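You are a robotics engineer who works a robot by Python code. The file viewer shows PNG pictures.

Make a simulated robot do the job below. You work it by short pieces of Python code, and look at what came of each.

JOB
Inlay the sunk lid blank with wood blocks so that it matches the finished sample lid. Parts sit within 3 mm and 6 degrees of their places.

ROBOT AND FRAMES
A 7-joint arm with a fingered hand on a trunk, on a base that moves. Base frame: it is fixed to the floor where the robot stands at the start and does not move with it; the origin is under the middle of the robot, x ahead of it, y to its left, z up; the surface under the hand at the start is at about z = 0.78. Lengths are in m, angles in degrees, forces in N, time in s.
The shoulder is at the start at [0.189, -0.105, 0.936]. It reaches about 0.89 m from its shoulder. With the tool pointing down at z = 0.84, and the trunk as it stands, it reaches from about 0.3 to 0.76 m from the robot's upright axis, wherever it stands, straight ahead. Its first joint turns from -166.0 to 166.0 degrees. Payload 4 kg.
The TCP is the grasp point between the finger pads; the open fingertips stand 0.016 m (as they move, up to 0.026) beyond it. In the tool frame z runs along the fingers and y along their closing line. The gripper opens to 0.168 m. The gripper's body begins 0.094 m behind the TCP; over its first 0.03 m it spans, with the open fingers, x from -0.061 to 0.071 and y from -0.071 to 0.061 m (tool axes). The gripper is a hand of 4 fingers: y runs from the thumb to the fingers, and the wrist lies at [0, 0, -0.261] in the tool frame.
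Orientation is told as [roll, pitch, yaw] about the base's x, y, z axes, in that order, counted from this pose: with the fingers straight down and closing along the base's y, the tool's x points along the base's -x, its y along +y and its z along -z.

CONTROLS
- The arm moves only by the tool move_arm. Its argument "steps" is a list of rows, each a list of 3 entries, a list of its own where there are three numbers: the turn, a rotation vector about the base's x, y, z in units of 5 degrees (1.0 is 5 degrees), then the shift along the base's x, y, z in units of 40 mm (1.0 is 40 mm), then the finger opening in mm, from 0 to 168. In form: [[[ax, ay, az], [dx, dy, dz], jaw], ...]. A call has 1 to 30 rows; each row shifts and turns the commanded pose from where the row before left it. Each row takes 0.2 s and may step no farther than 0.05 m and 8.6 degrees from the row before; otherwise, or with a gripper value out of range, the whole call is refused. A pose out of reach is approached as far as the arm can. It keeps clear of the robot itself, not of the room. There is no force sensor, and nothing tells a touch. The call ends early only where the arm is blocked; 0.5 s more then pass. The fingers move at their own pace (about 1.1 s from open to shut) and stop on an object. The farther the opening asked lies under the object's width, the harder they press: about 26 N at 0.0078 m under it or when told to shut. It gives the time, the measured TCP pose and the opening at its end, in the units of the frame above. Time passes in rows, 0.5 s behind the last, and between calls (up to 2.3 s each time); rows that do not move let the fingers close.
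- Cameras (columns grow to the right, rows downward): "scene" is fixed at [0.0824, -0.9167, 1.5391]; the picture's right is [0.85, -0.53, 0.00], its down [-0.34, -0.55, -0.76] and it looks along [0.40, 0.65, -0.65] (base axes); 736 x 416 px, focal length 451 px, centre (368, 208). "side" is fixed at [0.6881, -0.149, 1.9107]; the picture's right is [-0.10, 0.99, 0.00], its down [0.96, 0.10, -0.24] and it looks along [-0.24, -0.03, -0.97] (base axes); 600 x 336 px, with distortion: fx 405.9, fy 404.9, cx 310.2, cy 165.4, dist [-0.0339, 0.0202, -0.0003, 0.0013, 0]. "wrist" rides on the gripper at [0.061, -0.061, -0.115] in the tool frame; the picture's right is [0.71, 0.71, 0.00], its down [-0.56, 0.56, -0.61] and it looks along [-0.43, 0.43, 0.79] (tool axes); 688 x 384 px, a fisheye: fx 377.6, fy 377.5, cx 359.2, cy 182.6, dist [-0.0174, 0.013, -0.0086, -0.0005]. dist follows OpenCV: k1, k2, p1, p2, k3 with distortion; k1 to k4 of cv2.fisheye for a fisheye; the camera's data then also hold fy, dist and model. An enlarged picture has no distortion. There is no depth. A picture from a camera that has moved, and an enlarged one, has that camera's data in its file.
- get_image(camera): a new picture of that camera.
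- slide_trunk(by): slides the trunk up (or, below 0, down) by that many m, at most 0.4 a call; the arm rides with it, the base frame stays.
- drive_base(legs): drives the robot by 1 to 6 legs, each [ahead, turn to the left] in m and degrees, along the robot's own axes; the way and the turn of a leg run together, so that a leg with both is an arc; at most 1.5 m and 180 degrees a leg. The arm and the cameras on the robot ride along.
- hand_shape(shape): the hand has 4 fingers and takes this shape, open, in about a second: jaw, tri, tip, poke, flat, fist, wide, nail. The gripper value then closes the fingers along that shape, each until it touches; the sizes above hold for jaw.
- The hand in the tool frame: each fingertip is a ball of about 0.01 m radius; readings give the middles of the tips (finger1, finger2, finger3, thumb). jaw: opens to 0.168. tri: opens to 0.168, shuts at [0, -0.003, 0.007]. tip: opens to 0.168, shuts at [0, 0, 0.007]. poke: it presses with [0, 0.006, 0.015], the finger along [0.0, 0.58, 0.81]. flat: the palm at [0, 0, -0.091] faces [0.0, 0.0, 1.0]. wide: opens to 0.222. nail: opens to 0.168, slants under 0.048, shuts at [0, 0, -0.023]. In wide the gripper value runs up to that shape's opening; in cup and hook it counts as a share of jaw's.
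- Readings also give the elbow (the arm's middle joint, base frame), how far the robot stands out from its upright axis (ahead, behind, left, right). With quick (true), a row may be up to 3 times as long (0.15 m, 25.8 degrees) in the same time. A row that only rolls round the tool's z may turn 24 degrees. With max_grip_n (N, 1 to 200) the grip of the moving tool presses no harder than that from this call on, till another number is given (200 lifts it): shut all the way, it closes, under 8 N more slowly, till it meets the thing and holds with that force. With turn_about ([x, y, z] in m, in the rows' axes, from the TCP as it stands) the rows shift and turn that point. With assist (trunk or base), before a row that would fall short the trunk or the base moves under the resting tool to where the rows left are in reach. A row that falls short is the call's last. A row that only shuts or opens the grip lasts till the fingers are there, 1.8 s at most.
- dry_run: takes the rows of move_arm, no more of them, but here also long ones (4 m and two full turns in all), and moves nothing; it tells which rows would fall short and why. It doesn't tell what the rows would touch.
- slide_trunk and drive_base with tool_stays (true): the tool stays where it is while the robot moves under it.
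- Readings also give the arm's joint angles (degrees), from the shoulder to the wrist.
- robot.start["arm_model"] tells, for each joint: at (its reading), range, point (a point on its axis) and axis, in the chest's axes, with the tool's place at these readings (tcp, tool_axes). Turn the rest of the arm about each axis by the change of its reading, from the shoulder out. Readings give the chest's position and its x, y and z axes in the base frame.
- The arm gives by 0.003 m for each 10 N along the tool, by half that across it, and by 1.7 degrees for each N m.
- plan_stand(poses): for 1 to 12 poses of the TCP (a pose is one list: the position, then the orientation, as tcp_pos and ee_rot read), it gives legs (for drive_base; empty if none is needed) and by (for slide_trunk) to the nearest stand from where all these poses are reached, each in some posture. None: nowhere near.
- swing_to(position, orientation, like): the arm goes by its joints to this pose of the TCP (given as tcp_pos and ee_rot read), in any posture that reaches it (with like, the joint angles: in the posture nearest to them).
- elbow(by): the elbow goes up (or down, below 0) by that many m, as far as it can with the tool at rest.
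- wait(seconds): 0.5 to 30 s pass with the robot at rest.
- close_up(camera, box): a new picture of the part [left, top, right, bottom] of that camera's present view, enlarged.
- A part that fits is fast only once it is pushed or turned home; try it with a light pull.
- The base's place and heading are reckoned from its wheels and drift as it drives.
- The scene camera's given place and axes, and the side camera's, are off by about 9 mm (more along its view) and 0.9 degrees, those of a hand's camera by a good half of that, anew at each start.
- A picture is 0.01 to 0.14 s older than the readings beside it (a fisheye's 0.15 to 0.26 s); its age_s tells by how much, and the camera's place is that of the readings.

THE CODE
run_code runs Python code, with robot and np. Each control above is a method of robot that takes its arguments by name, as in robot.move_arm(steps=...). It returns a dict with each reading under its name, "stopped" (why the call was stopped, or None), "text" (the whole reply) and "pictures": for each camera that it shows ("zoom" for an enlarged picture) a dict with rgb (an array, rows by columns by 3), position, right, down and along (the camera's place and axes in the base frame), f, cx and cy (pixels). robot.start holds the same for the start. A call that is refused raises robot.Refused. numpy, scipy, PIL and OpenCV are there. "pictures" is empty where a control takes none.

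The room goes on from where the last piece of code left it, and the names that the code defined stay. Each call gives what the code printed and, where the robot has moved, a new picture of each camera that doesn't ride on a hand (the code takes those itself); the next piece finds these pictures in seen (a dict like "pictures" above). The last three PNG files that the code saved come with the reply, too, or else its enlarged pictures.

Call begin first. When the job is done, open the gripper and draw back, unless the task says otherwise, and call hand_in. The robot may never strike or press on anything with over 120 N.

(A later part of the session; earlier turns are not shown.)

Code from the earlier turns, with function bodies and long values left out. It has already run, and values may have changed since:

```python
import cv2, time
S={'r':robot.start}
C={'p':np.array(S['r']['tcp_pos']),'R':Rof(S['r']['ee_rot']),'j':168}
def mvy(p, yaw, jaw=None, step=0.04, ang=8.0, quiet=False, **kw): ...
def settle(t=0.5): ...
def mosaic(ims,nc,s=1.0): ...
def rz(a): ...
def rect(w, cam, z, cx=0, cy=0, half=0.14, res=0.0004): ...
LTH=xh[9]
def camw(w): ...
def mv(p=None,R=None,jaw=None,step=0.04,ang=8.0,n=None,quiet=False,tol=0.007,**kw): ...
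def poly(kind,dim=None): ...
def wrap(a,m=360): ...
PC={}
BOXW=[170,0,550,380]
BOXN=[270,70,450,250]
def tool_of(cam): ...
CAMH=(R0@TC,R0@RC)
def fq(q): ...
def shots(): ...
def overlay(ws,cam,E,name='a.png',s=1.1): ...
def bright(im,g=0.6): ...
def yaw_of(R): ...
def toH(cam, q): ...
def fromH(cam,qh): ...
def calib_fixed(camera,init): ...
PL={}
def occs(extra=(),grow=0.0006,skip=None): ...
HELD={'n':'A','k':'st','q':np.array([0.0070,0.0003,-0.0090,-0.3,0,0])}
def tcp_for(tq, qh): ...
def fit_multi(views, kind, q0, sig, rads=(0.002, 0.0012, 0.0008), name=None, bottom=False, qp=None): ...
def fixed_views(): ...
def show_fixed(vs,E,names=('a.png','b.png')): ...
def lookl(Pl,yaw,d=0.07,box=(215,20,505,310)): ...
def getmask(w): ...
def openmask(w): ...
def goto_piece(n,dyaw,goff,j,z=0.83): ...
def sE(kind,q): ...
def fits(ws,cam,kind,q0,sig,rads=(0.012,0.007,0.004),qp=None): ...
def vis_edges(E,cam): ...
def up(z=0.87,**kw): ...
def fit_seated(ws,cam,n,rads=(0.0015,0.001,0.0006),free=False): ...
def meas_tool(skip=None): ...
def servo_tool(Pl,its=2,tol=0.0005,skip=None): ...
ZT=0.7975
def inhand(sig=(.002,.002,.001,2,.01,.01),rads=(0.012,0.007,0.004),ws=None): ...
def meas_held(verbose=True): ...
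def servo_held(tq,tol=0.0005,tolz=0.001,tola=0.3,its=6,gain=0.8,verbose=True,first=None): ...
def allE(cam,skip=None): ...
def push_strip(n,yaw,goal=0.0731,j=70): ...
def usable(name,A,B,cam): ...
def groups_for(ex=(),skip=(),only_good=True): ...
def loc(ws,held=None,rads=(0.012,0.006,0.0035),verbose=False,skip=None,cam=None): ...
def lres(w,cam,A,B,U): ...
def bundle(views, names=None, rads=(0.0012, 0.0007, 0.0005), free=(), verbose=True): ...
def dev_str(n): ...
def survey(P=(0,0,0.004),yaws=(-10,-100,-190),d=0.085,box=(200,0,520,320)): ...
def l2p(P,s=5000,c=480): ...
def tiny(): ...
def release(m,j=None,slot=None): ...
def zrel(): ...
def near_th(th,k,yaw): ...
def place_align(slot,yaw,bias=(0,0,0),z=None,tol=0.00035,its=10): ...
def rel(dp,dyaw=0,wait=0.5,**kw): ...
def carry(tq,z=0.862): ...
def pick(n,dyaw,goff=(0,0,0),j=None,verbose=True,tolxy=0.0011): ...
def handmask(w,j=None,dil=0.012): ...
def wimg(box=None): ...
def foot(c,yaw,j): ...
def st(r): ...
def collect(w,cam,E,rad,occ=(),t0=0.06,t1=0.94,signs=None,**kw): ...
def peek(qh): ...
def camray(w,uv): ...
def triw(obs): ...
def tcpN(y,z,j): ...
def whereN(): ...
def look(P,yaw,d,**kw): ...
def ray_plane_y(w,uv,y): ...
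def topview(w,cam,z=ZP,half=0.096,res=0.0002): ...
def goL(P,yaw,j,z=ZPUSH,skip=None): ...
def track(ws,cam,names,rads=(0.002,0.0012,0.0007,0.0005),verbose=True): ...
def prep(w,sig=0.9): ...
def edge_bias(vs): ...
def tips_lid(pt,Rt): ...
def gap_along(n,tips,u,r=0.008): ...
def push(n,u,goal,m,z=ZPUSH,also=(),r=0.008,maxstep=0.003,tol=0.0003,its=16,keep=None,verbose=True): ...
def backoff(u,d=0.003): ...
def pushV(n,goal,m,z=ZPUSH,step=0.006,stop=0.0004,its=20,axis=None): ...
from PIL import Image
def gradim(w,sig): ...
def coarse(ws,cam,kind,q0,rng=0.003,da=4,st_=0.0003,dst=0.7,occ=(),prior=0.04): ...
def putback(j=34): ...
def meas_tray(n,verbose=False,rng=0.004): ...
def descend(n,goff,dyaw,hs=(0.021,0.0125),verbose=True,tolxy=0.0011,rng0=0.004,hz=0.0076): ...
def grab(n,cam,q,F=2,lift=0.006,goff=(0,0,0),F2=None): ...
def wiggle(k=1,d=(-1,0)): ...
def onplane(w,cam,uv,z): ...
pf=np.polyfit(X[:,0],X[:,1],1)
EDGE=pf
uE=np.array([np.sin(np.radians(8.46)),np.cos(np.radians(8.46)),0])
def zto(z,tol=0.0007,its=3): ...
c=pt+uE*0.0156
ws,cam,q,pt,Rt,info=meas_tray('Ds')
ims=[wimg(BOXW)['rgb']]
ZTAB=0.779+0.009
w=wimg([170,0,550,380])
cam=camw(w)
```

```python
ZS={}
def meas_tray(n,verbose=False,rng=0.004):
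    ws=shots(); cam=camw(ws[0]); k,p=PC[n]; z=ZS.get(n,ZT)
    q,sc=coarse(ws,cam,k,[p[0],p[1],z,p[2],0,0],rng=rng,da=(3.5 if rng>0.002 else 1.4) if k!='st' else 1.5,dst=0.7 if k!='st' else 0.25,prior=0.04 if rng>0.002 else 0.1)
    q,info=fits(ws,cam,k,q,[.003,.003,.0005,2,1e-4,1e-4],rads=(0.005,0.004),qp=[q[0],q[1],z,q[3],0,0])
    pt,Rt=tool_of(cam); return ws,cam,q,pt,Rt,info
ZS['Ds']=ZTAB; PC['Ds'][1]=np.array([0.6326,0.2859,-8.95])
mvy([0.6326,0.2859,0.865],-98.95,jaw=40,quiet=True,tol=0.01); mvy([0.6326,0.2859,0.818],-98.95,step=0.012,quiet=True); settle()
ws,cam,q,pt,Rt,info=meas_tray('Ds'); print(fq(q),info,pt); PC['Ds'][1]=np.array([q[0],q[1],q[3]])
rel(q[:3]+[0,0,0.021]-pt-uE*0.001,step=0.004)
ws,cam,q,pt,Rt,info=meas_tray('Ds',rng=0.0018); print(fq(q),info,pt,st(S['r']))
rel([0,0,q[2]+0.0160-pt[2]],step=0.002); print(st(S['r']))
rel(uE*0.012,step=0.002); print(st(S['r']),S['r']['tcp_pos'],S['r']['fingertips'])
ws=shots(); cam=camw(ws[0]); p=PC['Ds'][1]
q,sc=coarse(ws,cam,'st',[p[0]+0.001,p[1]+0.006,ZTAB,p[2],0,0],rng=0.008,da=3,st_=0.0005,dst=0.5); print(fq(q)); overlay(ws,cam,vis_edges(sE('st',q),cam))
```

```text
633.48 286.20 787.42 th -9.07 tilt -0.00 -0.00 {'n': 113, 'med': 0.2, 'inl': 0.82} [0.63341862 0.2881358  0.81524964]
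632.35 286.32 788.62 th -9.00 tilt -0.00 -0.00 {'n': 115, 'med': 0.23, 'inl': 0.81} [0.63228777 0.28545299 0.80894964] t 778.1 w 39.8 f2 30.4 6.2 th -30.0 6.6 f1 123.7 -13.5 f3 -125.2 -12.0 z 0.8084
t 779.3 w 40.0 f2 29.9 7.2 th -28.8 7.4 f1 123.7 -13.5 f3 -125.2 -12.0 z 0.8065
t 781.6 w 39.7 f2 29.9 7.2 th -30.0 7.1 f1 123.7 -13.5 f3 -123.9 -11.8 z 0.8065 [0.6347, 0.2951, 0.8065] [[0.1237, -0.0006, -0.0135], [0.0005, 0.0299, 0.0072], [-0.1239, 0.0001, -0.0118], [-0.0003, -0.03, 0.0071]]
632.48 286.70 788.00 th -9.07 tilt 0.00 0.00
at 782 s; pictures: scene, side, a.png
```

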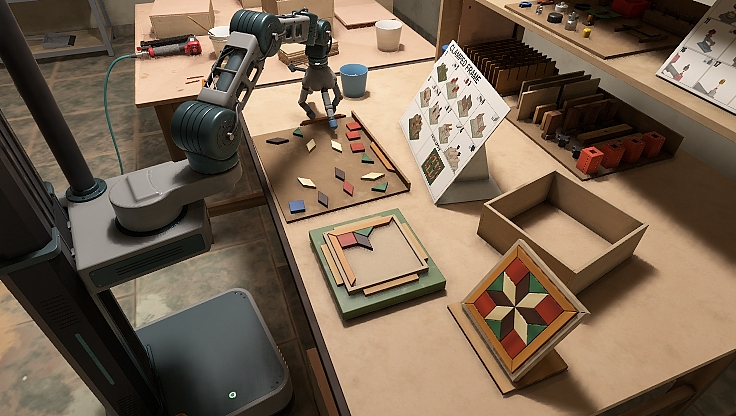

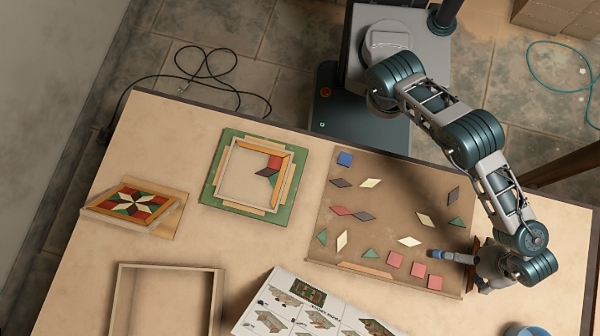

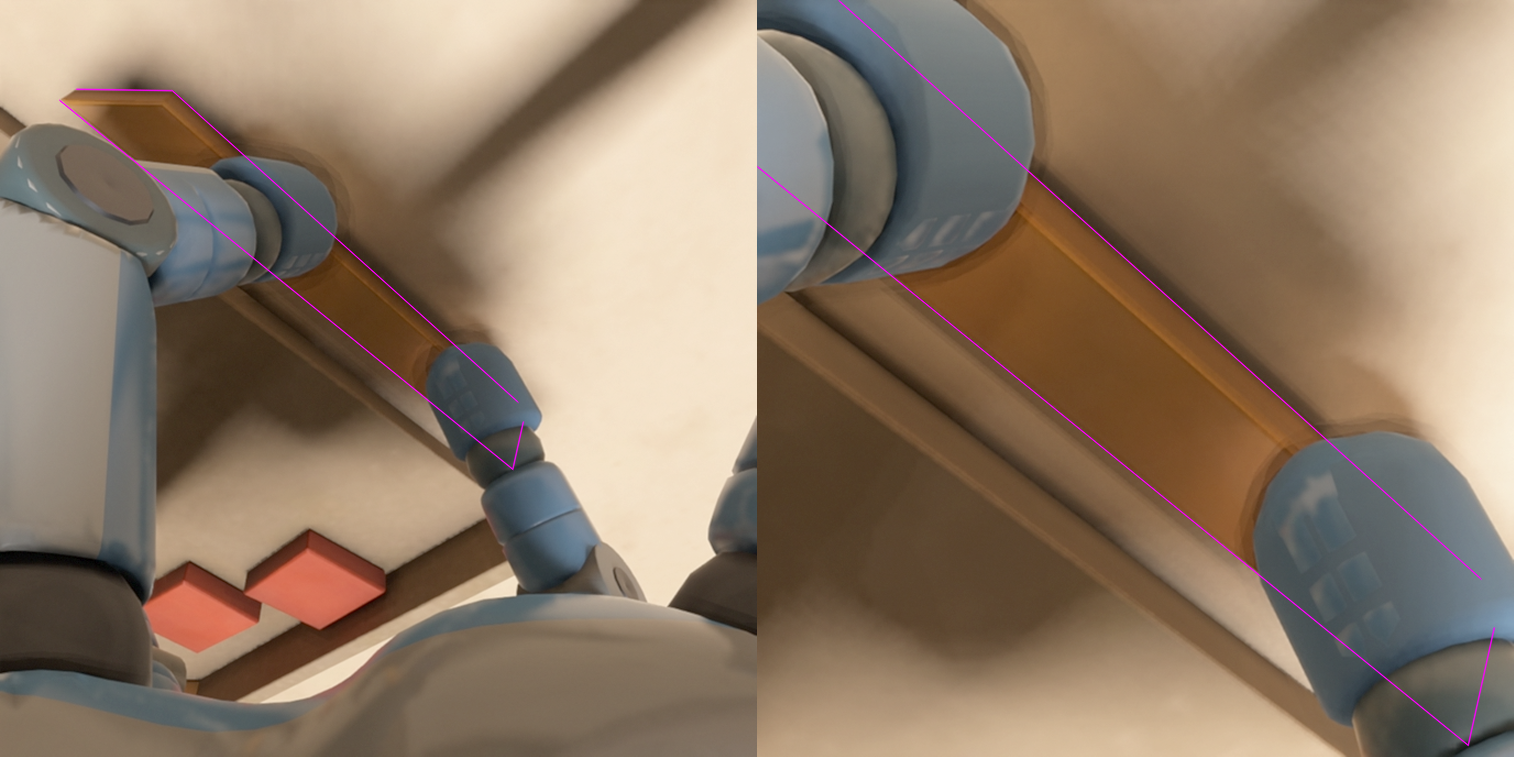

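```python
print(C['p'])
rel([0,0,0.004],step=0.002); rel(-uE*0.012,step=0.003); print(C['p'],S['r']['tcp_pos'])
rel([0,0,-0.004],step=0.002); print(C['p'],st(S['r']))
rel([0,0,-0.0015],step=0.002); print(C['p'],st(S['r']))
rel(uE*0.007,step=0.002); print(st(S['r']),S['r']['tcp_pos'],S['r']['fingertips'])
ws=shots(); cam=camw(ws[0]); p=PC['Ds'][1]
q,sc=coarse(ws,cam,'st',[p[0]+0.001,p[1]+0.004,ZTAB,p[2],0,0],rng=0.006,da=3,st_=0.0005,dst=0.5); print(fq(q)); overlay(ws,cam,vis_edges(sE('st',q),cam))
```

```text
[0.63428048 0.2948425  0.80684237]
[0.63251505 0.28297307 0.81084237] [0.6334, 0.2852, 0.8083]
[0.63251505 0.28297307 0.80684237] t 785.8 w 39.7 f2 29.2 7.3 th -30.8 7.0 f1 123.7 -13.5 f3 -123.9 -11.8 z 0.8074
[0.63251505 0.28297307 0.80534237] t 786.7 w 41.0 f2 29.3 5.9 th -29.3 6.9 f1 123.7 -13.5 f3 -123.9 -11.8 z 0.8072
t 788.4 w 39.3 f2 28.4 6.4 th -27.0 7.0 f1 123.7 -13.5 f3 -123.9 -11.8 z 0.8067 [0.634, 0.2895, 0.8067] [[0.1237, -0.0006, -0.0135], [0.0002, 0.0284, 0.0064], [-0.1239, 0.0001, -0.0118], [0.0, -0.027, 0.007]]
632.48 286.70 788.00 th -8.57 tilt 0.00 0.00
at 788 s; pictures: scene, side, a.png
```

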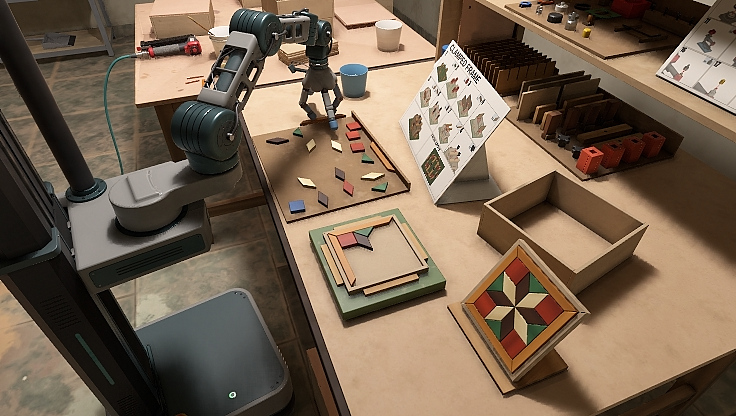

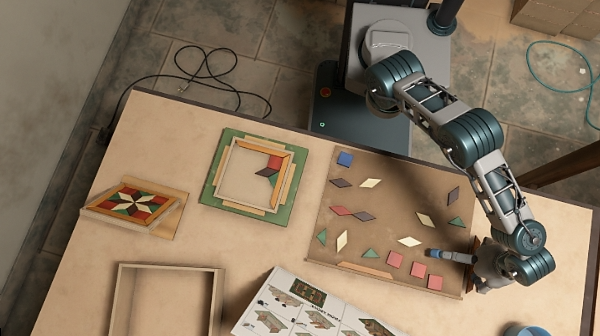

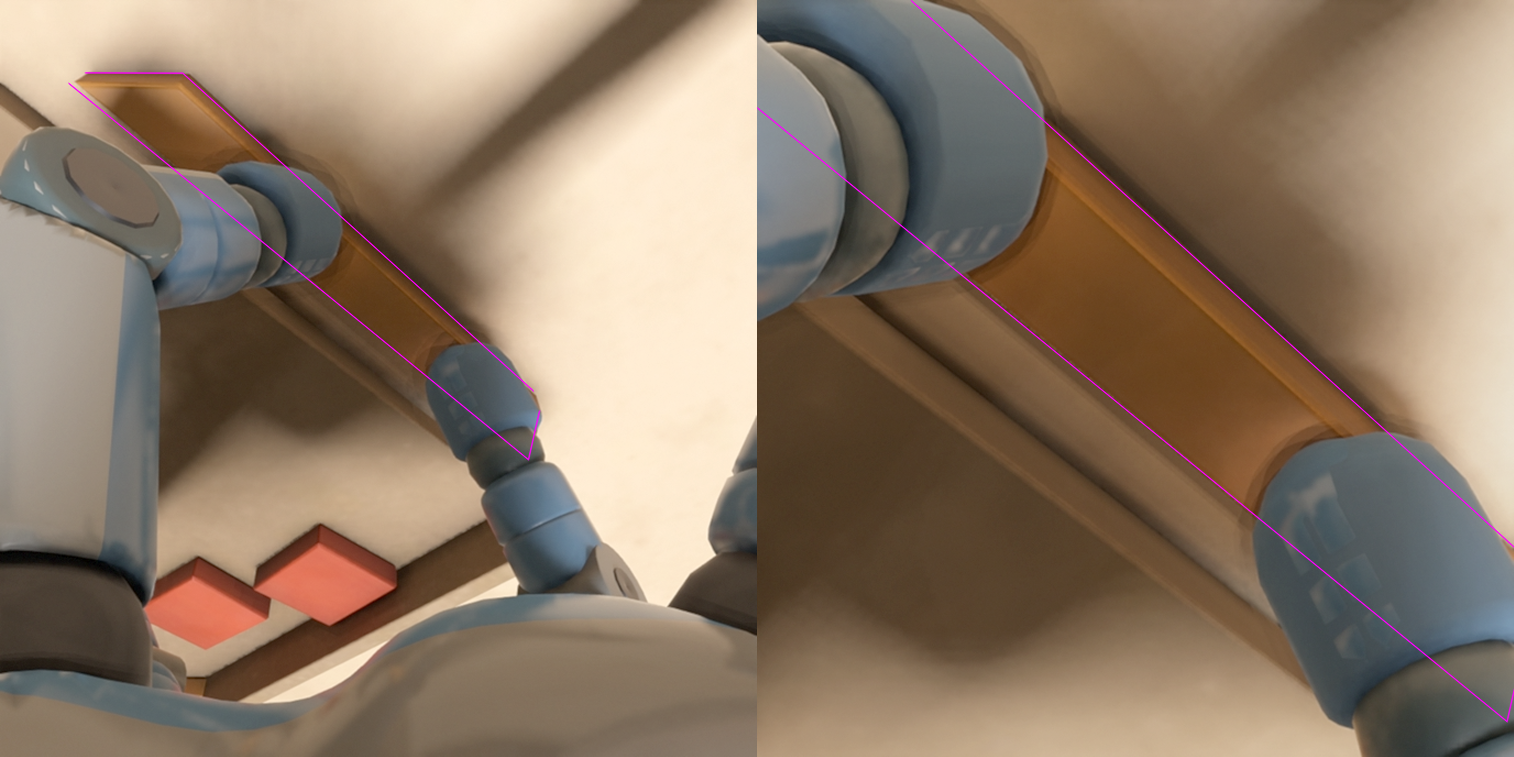

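```python
rel([0,0,0.008],step=0.002)
ws,cam,q,pt,Rt,info=meas_tray('Ds',rng=0.0018); print(fq(q),info,pt); PC['Ds'][1]=np.array([q[0],q[1],q[3]])
tgt=np.r_[q[:2],0.8095]-uE*0.0148; rel(tgt-pt,step=0.004)
pt=tool_of(camw(wimg(BOXN)))[0]; print(pt-tgt); rel(np.r_[(tgt-pt)[:2]*0.7,0.8045-pt[2]],step=0.002); print(st(S['r']),S['r']['tcp_pos'])
for du,dz in ((0.004,0),(0.003,-0.0015),(0.003,-0.002),(0.016,-0.001)):
    rel(uE*du+[0,0,dz],step=0.002); print(st(S['r']),S['r']['tcp_pos'])
ws=shots(); cam=camw(ws[0]); pt,Rt=tool_of(cam); c=pt+uE*0.0165
q,sc=coarse(ws,cam,'st',[c[0],c[1],ZTAB,-8.95,0,0],rng=0.005,da=3,st_=0.0005,dst=0.5); print(fq(q)); overlay(ws,cam,vis_edges(sE('st',q),cam)); PC['Ds'][1]=np.array([q[0],q[1],q[3]])
```

```text
632.58 285.84 788.37 th -9.19 tilt 0.00 0.00 {'n': 94, 'med': 0.33, 'inl': 0.8} [0.63331437 0.29047787 0.81186464]
[ 0.00045812  0.00159112 -0.00060314]
t 793.5 w 39.2 f2 29.9 6.2 th -29.3 7.2 f1 123.7 -13.5 f3 -123.9 -11.8 z 0.8040 [0.6314, 0.27, 0.804]
t 794.8 w 39.2 f2 29.9 6.2 th -29.3 7.2 f1 123.7 -13.5 f3 -123.9 -11.8 z 0.8049 [0.6336, 0.2747, 0.8049]
t 795.9 w 39.2 f2 29.9 6.2 th -29.3 7.2 f1 123.7 -13.5 f3 -123.9 -11.8 z 0.8040 [0.6325, 0.2776, 0.804]
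t 797.0 w 39.2 f2 29.9 6.2 th -29.3 7.2 f1 123.7 -13.5 f3 -123.9 -11.8 z 0.8009 [0.6322, 0.2809, 0.8009]
t 799.8 w 39.2 f2 29.9 6.2 th -29.3 7.2 f1 123.7 -13.5 f3 -123.9 -11.8 z 0.7994 [0.6354, 0.297, 0.7994]
638.63 314.93 788.00 th -8.95 tilt 0.00 0.00
at 800 s; pictures: scene, side, a.png
```

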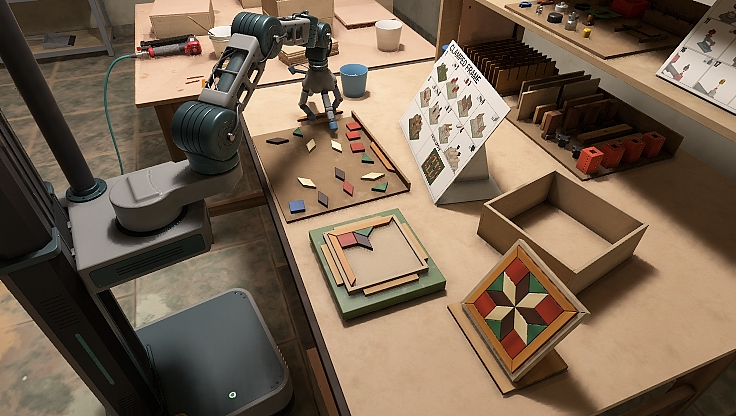

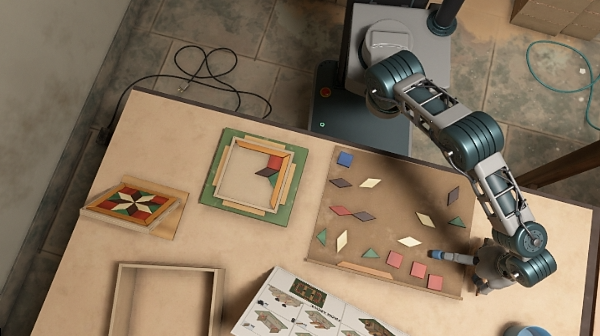

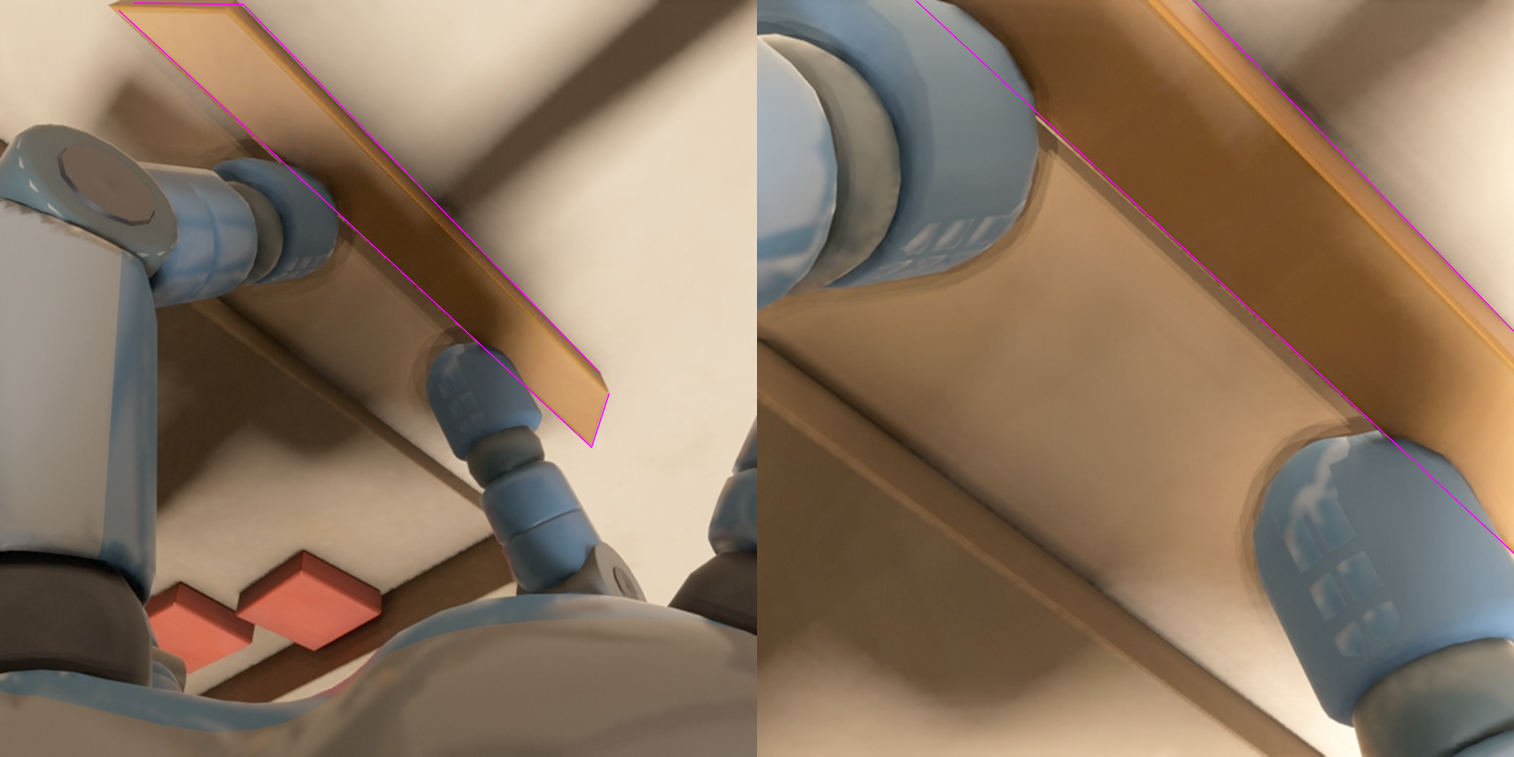

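```python
rel(-uE*0.003+[0,0,0.002],step=0.002,wait=0); rel([0,0,0.015],step=0.005,wait=0)
goto_piece('Ds',0,(0,0,0),24,z=0.82)
ws,cam,q=descend('Ds',(0,0,0),0,tolxy=0.0009,hz=0.0072)
qh,info=grab('Ds',cam,q)
```

```text
clear [(np.float64(89.4), 'S4'), (np.float64(93.5), 'T4'), (np.float64(127.5), 'S3')] yaw -9.0
 tool in piece [ 3.73  3.78 29.03] -0.07 z 0.8179 cmderr [ 1.9  1.6 -2.1] jump [-2.4 -1.6  0.3] 148 0.99
 tool in piece [ 0.08  1.8  21.29] -0.09 z 0.8103 cmderr [ 1.4  2.8 -1.7] jump [0.4 0.5 0. ] 159 0.98
 tool in piece [ 0.66  0.69 21.11] -0.08 z 0.8100 cmderr [ 0.5  2.7 -1.7] jump [-1.5 -0.  -0. ] 163 0.98
 tool in piece [ 0.48  0.02 12.53] 0.42 z 0.8011 cmderr [ 1.2  2.4 -2. ] jump [ 0.4 -0.  -0.1] 168 0.98
 tool in piece [-0.59  0.43  8.68] -0.11 z 0.7975 cmderr [ 0.6  3.3 -0.3] jump [0.2 0.3 0.2] 168 0.96
 shut t 813.6 w 13.9 f2 16.0 6.2 th -14.9 6.3 f1 116.0 -6.2 f3 -119.3 -9.2 z 0.7970
    0.72 0.37 -8.45 th 0.00 tilt 0.90 -0.01 {'n': 141, 'med': 0.19, 'inl': 0.98}
 ease t 816.5 w 13.9 f2 16.0 6.2 th -14.9 6.3 f1 116.0 -6.2 f3 -119.3 -9.2 z 0.7993 0.63 0.40 -8.83 th -0.18 tilt 1.19 0.10 {'n': 135, 'med': 0.27, 'inl': 0.93}
 lift t 818.1 w 13.9 f2 16.0 6.2 th -14.9 6.3 f1 116.0 -6.2 f3 -119.3 -9.2 z 0.8051 0.62 0.30 -8.69 th -0.10 tilt 1.32 0.23 {'n': 139, 'med': 0.2, 'inl': 0.99}
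at 818 s; pictures: scene, side, a.png
```

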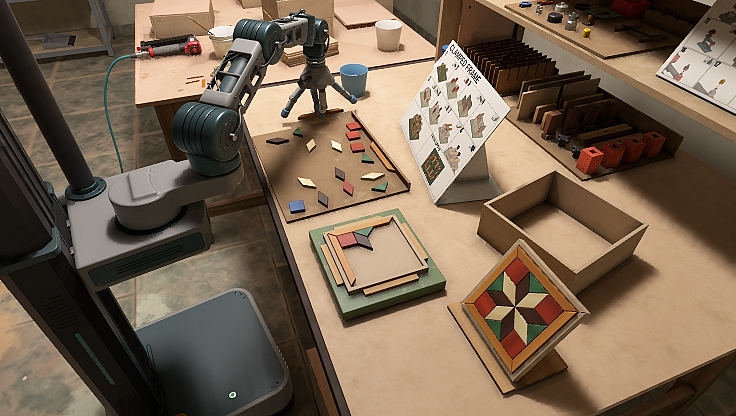

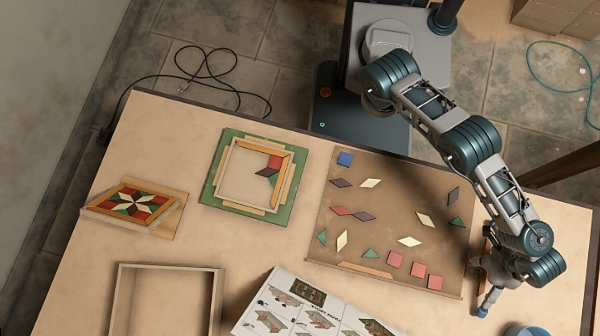

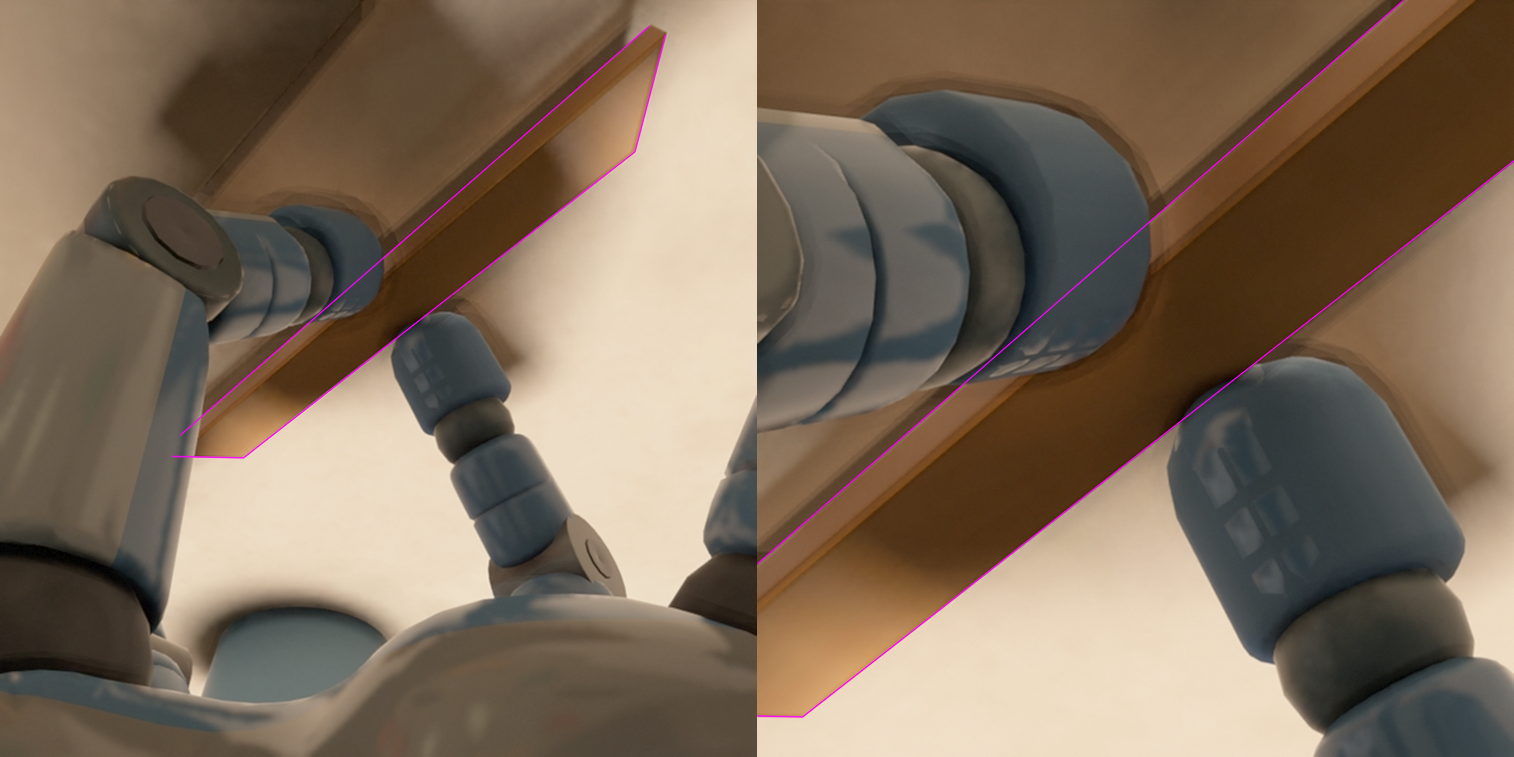

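```python
def chk(lim=-0.0102):
    ws,qh,info=inhand(); HELD['q']=qh; print('  ',st(S['r']),fq(qh),info['n'],info['inl'])
    if info['inl']<0.55 or info['n']<15 or qh[2]<lim: overlay(ws,CAMH,vis_edges(sE(HELD['k'],qh),CAMH)); raise RuntimeError('hold doubtful')
    return ws
def slow(p,yaw=None,step=0.004,ang=1.5):
    mvy(p,C['yaw'] if yaw is None else yaw,step=step,ang=ang,quiet=True); settle(); return chk()
slow([C['p'][0],C['p'][1],0.8125],step=0.002)
slow([0.625,0.233,0.8125])
slow([0.625,0.233,0.8215],step=0.002)
slow([0.590,0.18,0.8215],-22)
ws=slow([0.558,0.1265,0.8215],-34.7)
cam=camw(ws[0]); Q={}
for n in ('C2','C3'):
    k,p=PC[n]; Q[n]=np.array([p[0],p[1],ZT,p[2],0,0])
q=fromH(cam,HELD['q']); print(fq(q))
overlay(ws,cam,vis_edges(sE('st',q)+sE('rh',Q['C2'])+sE('rh',Q['C3']),cam))
```

```text
t 819.7 w 13.9 f2 16.0 6.2 th -14.9 6.3 f1 116.0 -6.2 f3 -119.3 -9.2 z 0.8106 0.59 0.34 -8.81 th -0.15 tilt 1.49 0.13 138 0.96
   t 824.7 w 13.9 f2 16.0 6.2 th -14.9 6.3 f1 116.0 -6.2 f3 -119.3 -9.2 z 0.8107 0.65 0.10 -8.22 th 0.04 tilt 1.08 0.60 139 1.0
   t 826.6 w 13.9 f2 16.0 6.2 th -14.9 6.3 f1 116.0 -6.2 f3 -119.3 -9.2 z 0.8194 0.65 0.16 -8.34 th -0.01 tilt 0.95 0.49 140 0.99
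   t 830.7 w 13.9 f2 16.0 6.2 th -14.9 6.3 f1 116.0 -6.2 f3 -119.3 -9.2 z 0.8195 0.71 0.21 -8.37 th -0.03 tilt 0.40 0.54 139 0.99
   t 834.8 w 13.9 f2 16.0 6.2 th -14.9 6.3 f1 116.0 -6.2 f3 -119.3 -9.2 z 0.8179 0.72 0.32 -8.61 th -0.08 tilt 0.49 0.53 139 0.98
559.39 130.31 810.42 th -34.34 tilt 0.67 0.03
at 835 s; pictures: scene, side, a.png
```

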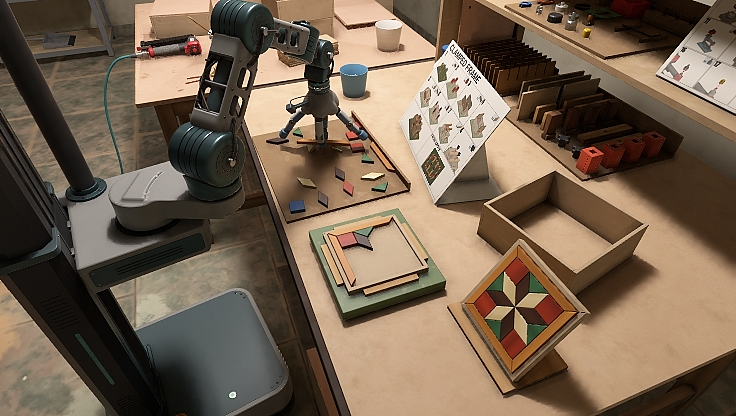

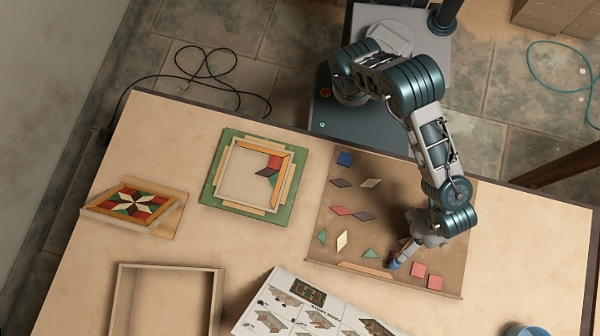

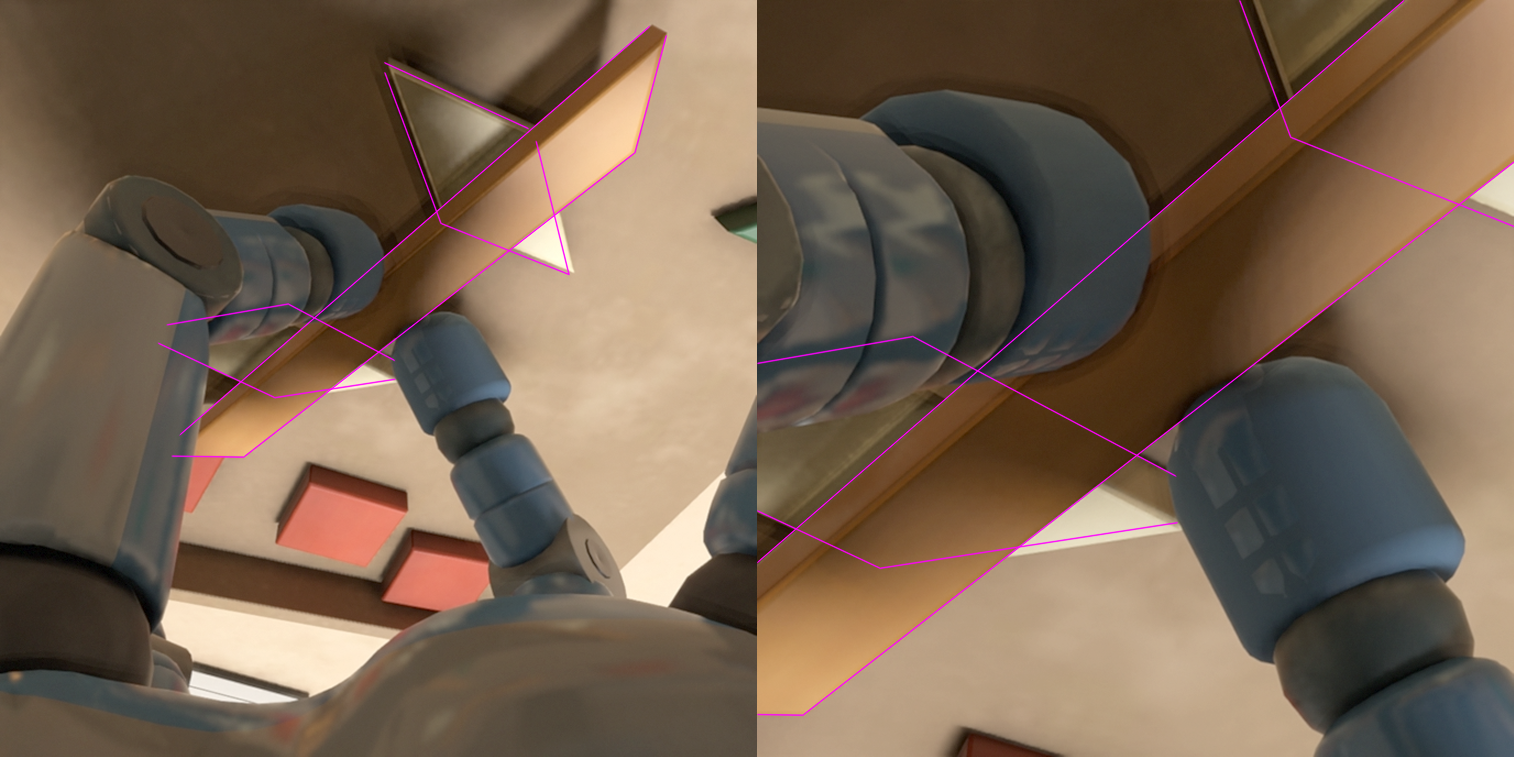

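```python
def setdown(ztop,j):
    n=HELD['n']; ws,qh,info=inhand(); HELD['q']=qh; q=fromH(camw(ws[0]),qh)
    rel([0,0,ztop+0.0006-q[2]],step=0.0015); ws,qh,info=inhand(); q=fromH(camw(ws[0]),qh); print('down',fq(q),st(S['r']))
    mv(jaw=j,n=1,quiet=True); settle(); PC[n][1]=np.array([q[0],q[1],q[3]]); ZS[n]=ztop; HELD.clear()
def deepgrab(n,dyaw,goff=(0,0,0),h=0.004,F=3,lift=0.006):
    goff=np.array(goff,float)
    for i in range(4):
        ws,cam,q,pt,Rt,info=meas_tray(n,rng=0.0018); PC[n][1]=np.array([q[0],q[1],q[3]]); e=rz(q[3]).T@(pt-q[:3])-goff; ea=wrap(q[3]+dyaw-yaw_of(Rt),180)
        print(' tool in piece',(e*1000).round(2),round(ea,2),info)
        if info['inl']<0.5: overlay(ws,cam,vis_edges(sE(PC[n][0],q),cam)); raise RuntimeError('poor fit')
        if (np.abs(e[:2]).max()<0.0009 and abs(e[2]-h)<0.0008 and abs(ea)<1) or i==3: break
        rel((q[:3]+rz(q[3])@goff+[0,0,h]-pt)*[0.7,0.7,0.9],ea,step=0.002)
    HELD.clear(); HELD.update(n=n,k=PC[n][0],q=toH(cam,q))
    r=mv(jaw=0,n=1,quiet=True,max_grip_n=F); settle(1.0); r=S['r']; print(' shut',st(r))
    f=np.array(r['fingertips']); g=rz(HELD['q'][3])@goff; HELD['q'][1]=(f[1,1]+f[3,1])/2-g[1]
    ws,qh,info=inhand(); HELD['q']=qh; print('   ',fq(qh),info)
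    rel([0,0,lift],step=0.002); ws=chk(); overlay(ws,CAMH,vis_edges(sE(HELD['k'],HELD['q']),CAMH))
setdown(ZT+0.0093,24)
deepgrab('Ds',0)
```

```text
down 560.02 129.02 808.93 th -34.21 tilt 0.61 -0.43 t 836.2 w 13.9 f2 16.0 6.2 th -14.9 6.3 f1 116.0 -6.2 f3 -119.3 -9.2 z 0.8166
 tool in piece [-1.57 -0.58  8.79] 0.07 {'n': 171, 'med': 0.22, 'inl': 0.95}
 tool in piece [-0.47 -0.23  4.41] 0.05 {'n': 172, 'med': 0.2, 'inl': 0.95}
 shut t 841.9 w 10.3 f2 15.8 6.5 th -15.5 7.1 f1 111.9 -3.3 f3 -111.4 -2.6 z 0.8125
    0.49 0.58 -4.05 th 0.14 tilt -0.41 0.55 {'n': 140, 'med': 0.21, 'inl': 0.94}
   t 843.2 w 8.9 f2 15.8 6.5 th -15.5 7.1 f1 111.9 -3.3 f3 -112.4 -3.2 z 0.8179 0.58 0.66 -4.73 th 0.10 tilt -0.24 0.58 138 0.96
at 843 s; pictures: scene, side, a.png
```

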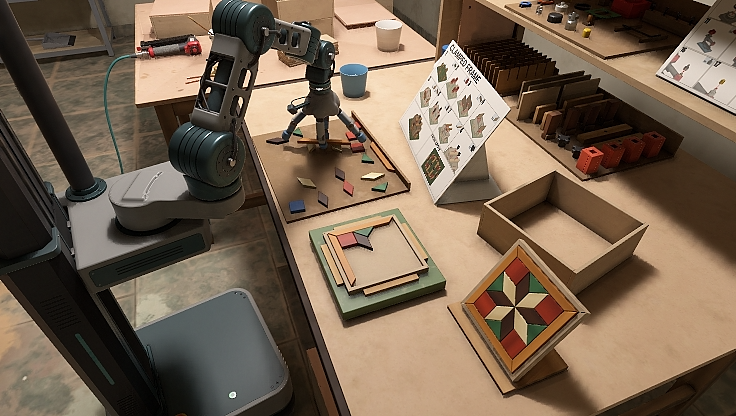

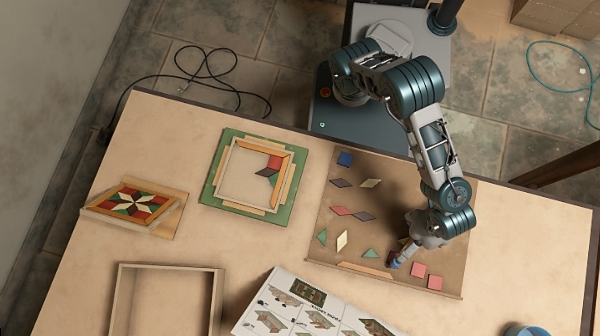

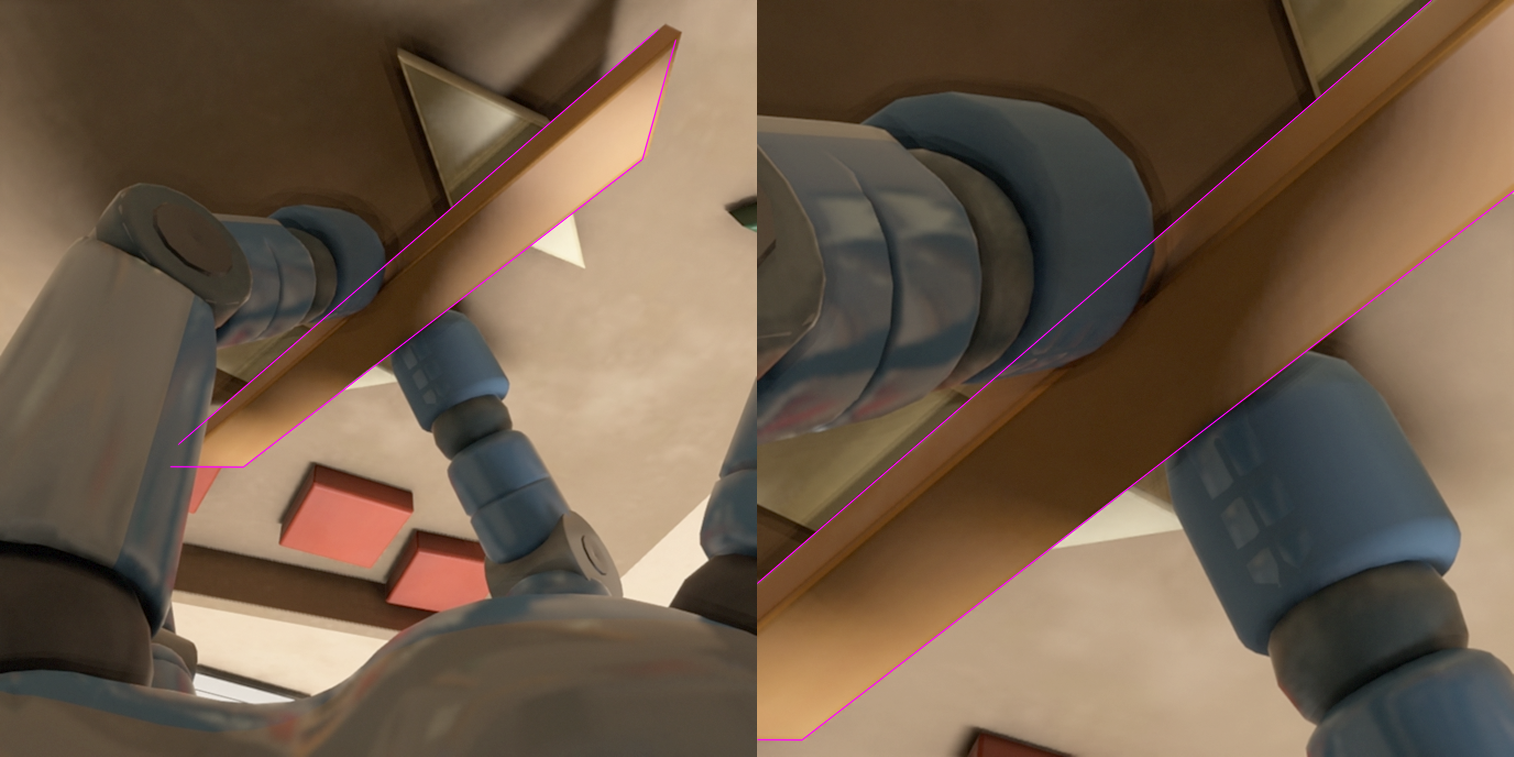

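```python
def carry(tq,z=0.862,step=0.012,ang=4):
    p,yaw=tcp_for(tq,HELD['q']); yaw=min([yaw+360*i for i in (-2,-1,0,1,2)],key=lambda y:abs(y+110))
    zl=max(0.8225,C['p'][2]); 
    if C['p'][2]<zl-0.001: slow([C['p'][0],C['p'][1],zl],step=0.003)
    # low over the tray to its side next to the lid, then up and over
    way=np.array([0.50,-0.035,zl]); fr=0.8
    slow(way,C['yaw']+(yaw-C['yaw'])*fr,step=step*0.7,ang=ang)
    slow([way[0],way[1],z],step=0.003)
    mvy([p[0],p[1],z],yaw,step=step,ang=ang,quiet=True,tol=0.01); print('yaw',round(yaw,1),st(S['r']),S['r']['joint angles']); mvy(p,yaw,step=0.004,quiet=True); settle()
slow([C['p'][0],C['p'][1],0.828],step=0.003)
m,ok=place_align('st3',-10,bias=(0.4,0.7,0),z=0.0155)
```

```text
t 844.8 w 8.9 f2 15.8 6.5 th -15.5 7.1 f1 111.9 -3.3 f3 -111.4 -2.9 z 0.8260 0.54 0.82 -5.02 th -0.06 tilt -0.17 0.30 137 0.96
   t 849.9 w 8.9 f2 15.8 6.5 th -15.5 7.1 f1 111.9 -3.3 f3 -111.4 -2.9 z 0.8263 -0.46 0.68 -4.68 th -0.27 tilt -0.02 -0.14 137 0.96
   t 853.3 w 8.9 f2 15.8 6.5 th -15.5 7.1 f1 111.9 -3.3 f3 -111.4 -2.9 z 0.8605 0.53 0.92 -5.18 th -0.13 tilt 0.06 0.17 140 0.99
yaw -9.7 t 860.5 w 8.9 f2 15.8 6.5 th -15.5 7.1 f1 111.9 -3.3 f3 -111.4 -2.9 z 0.8605 [77.8, -42.5, 27.8, 91.9, -0.4, 60.4, -115.9]
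 lid 0.72 -70.09 20.44 th 0.60 tilt 0.06 0.39 | hand 0.61 0.86 -5.10 -0.0 140 0.99
 lid 1.04 -72.53 18.25 th 0.08 tilt 0.24 0.37 | hand 0.61 0.87 -5.12 -0.0 139 0.88
 lid 0.16 -72.51 16.60 th 0.29 tilt 0.05 0.78 | hand 0.70 0.55 -4.56 0.1 136 0.97
 lid 1.59 -72.09 16.57 th -0.22 tilt -0.20 0.88 | hand 0.73 0.59 -4.58 0.2 136 0.98
 lid 0.25 -72.41 15.40 th -0.22 tilt -0.06 0.87 | hand 0.73 0.54 -4.50 0.2 136 0.97
 lid 0.35 -72.36 15.48 th 0.36 tilt -0.03 1.00 | hand 0.74 0.53 -4.45 0.2 136 0.98
 lid 0.72 -72.73 15.71 th -0.16 tilt -0.03 0.94 | hand 0.73 0.54 -4.51 0.2 136 0.99
 lid 0.72 -72.72 15.72 th -0.15 tilt -0.01 0.95 | hand 0.73 0.54 -4.50 0.2 136 0.99
 lid 0.75 -73.24 15.40 th 0.36 tilt 0.00 0.83 | hand 0.73 0.53 -4.48 0.2 136 0.99
 lid 0.20 -72.08 15.35 th -0.18 tilt 0.05 0.86 | hand 0.73 0.53 -4.48 0.2 136 0.98
 lid 0.21 -72.11 15.33 th -0.17 tilt 0.03 0.86 | hand 0.73 0.52 -4.46 0.2 136 0.97
 lid -0.14 -73.05 15.30 th 0.36 tilt -0.05 0.88 | hand 0.74 0.55 -4.44 0.2 135 0.97
aligned False {'n': 232, 'med': 0.21, 'inl': 0.77, 'dx': array([-0.26, -0.13, -0.07,  0.52, -1.  , -1.48])}
at 872 s; pictures: scene, side, a.png
```

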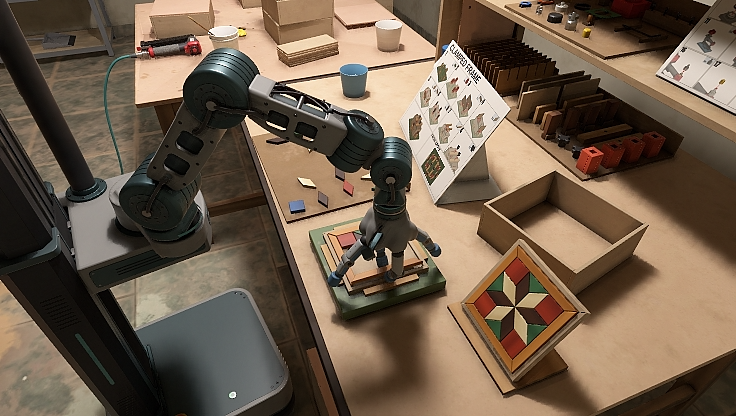

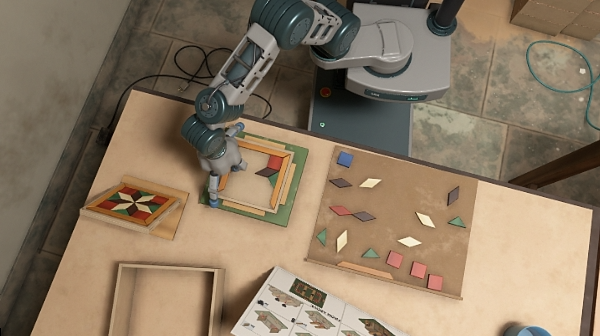

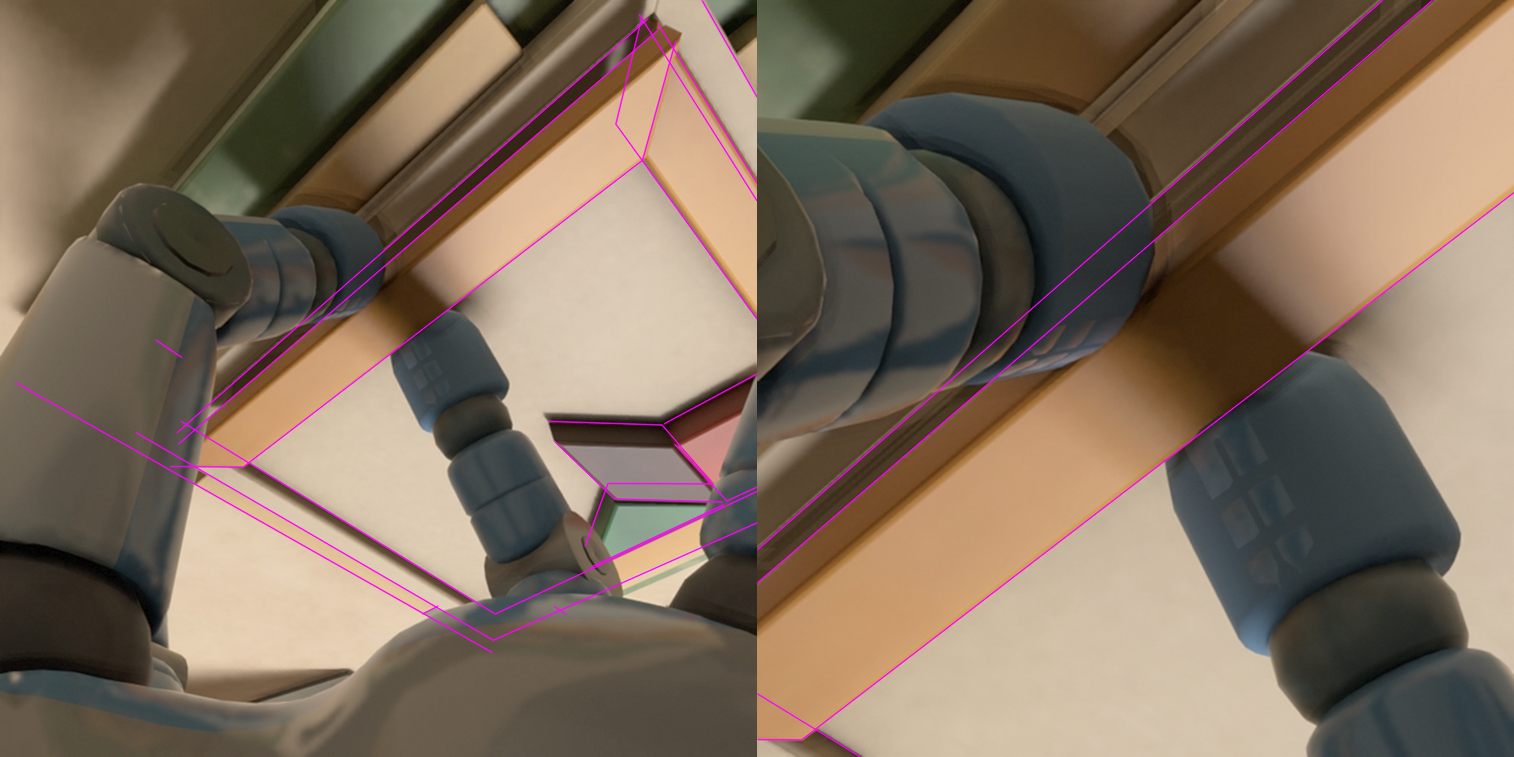

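```python
def sep(P,Q):
    best=-9
    for A,B in ((P,Q),(Q,P)):
        c=A.mean(0)
        for i in range(len(A)):
            d=A[(i+1)%len(A)]-A[i]; n=np.array([d[1],-d[0]])/np.linalg.norm(d)
            if n@(A[i]-c)<0: n=-n
            best=max(best,((B-A[i])@n).min())
    return best
def pol(k,q): return poly(k)@rz(q[3])[:2,:2].T+q[:2]
def gaps(k,q,skip=()):
    P=pol(k,q); g={'wall':0.08125-np.abs(P).max()}
    for n,(kk,qq) in PL.items():
        if n not in skip: g[n]=sep(P,pol(kk,qq))
    return sorted([(round(float(v)*1000,2),n) for n,v in g.items() if v<0.004])
def fine(m,tq,thr,its=14,gain=0.6,ga=0.6,tolz=0.0012):
    tq=np.array(tq,float); k=HELD['k']
    for i in range(its+1):
        ws,cam,q=m; g=gaps(k,q); print('    gaps',g)
        e=tq[:3]-q[:3]; ea=wrap(tq[3]-q[3],{'sq':90,'rh':180}.get(k,360))
        if ((not g or g[0][0]>=thr) and abs(e[2])<tolz and np.linalg.norm(e[:2])<0.0012) or i==its: break
        if abs(e[2])<0.0006: e[2]=0
        rel(rz(LTH)@(e*gain),ea*ga if abs(ea)>0.12 else 0,step=0.003); m=meas_held()
    ok=(not g or g[0][0]>=thr); overlay(ws,cam,vis_edges([e for g_ in groups_for() for e in g_[1]],cam)+vis_edges(sE(k,q),cam)); return m,ok
m,ok=fine(m,[0.0004,-0.0726,0.0153,0],0.5); print(ok)
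```

```text
gaps [(0.12, 'wall'), (1.17, 'A')]
 lid 0.14 -72.29 16.17 th -0.21 tilt -0.02 1.00 | hand 0.73 0.57 -4.51 0.2 136 0.99
    gaps [(0.33, 'A'), (1.04, 'wall')]
 lid 0.21 -72.22 15.99 th -0.17 tilt -0.10 0.90 | hand 0.73 0.57 -4.52 0.2 136 0.99
    gaps [(0.38, 'A'), (0.96, 'wall')]
 lid 0.99 -72.60 15.25 th 0.33 tilt -0.32 0.86 | hand 0.72 0.67 -4.43 0.2 133 0.98
    gaps [(0.12, 'wall'), (1.64, 'A')]
 lid 1.00 -72.58 15.24 th 0.32 tilt -0.40 0.87 | hand 0.73 0.68 -4.44 0.2 133 0.98
    gaps [(0.1, 'wall'), (1.62, 'A')]
 lid 1.10 -72.61 15.16 th -0.24 tilt -0.78 0.79 | hand 0.72 0.77 -4.43 0.2 134 0.99
    gaps [(0.08, 'wall'), (1.21, 'A')]
 lid 0.78 -72.42 15.13 th -0.22 tilt -0.88 0.68 | hand 0.73 0.74 -4.42 0.1 132 0.96
    gaps [(0.4, 'wall'), (0.87, 'A')]
 lid -0.01 -72.33 15.14 th -0.18 tilt -0.98 0.79 | hand 0.72 0.90 -4.41 0.1 134 0.98
    gaps [(0.29, 'A'), (1.09, 'wall')]
 lid 0.37 -73.04 15.17 th 0.33 tilt -1.09 0.73 | hand 0.74 0.85 -4.47 0.1 133 0.98
    gaps [(0.17, 'wall'), (1.51, 'A')]
 lid 0.20 -72.95 15.08 th -0.15 tilt -1.17 0.73 | hand 0.75 0.86 -4.50 0.1 134 0.98
    gaps [(0.52, 'wall'), (0.92, 'A')]
True
at 881 s; pictures: scene, side, a.png
```

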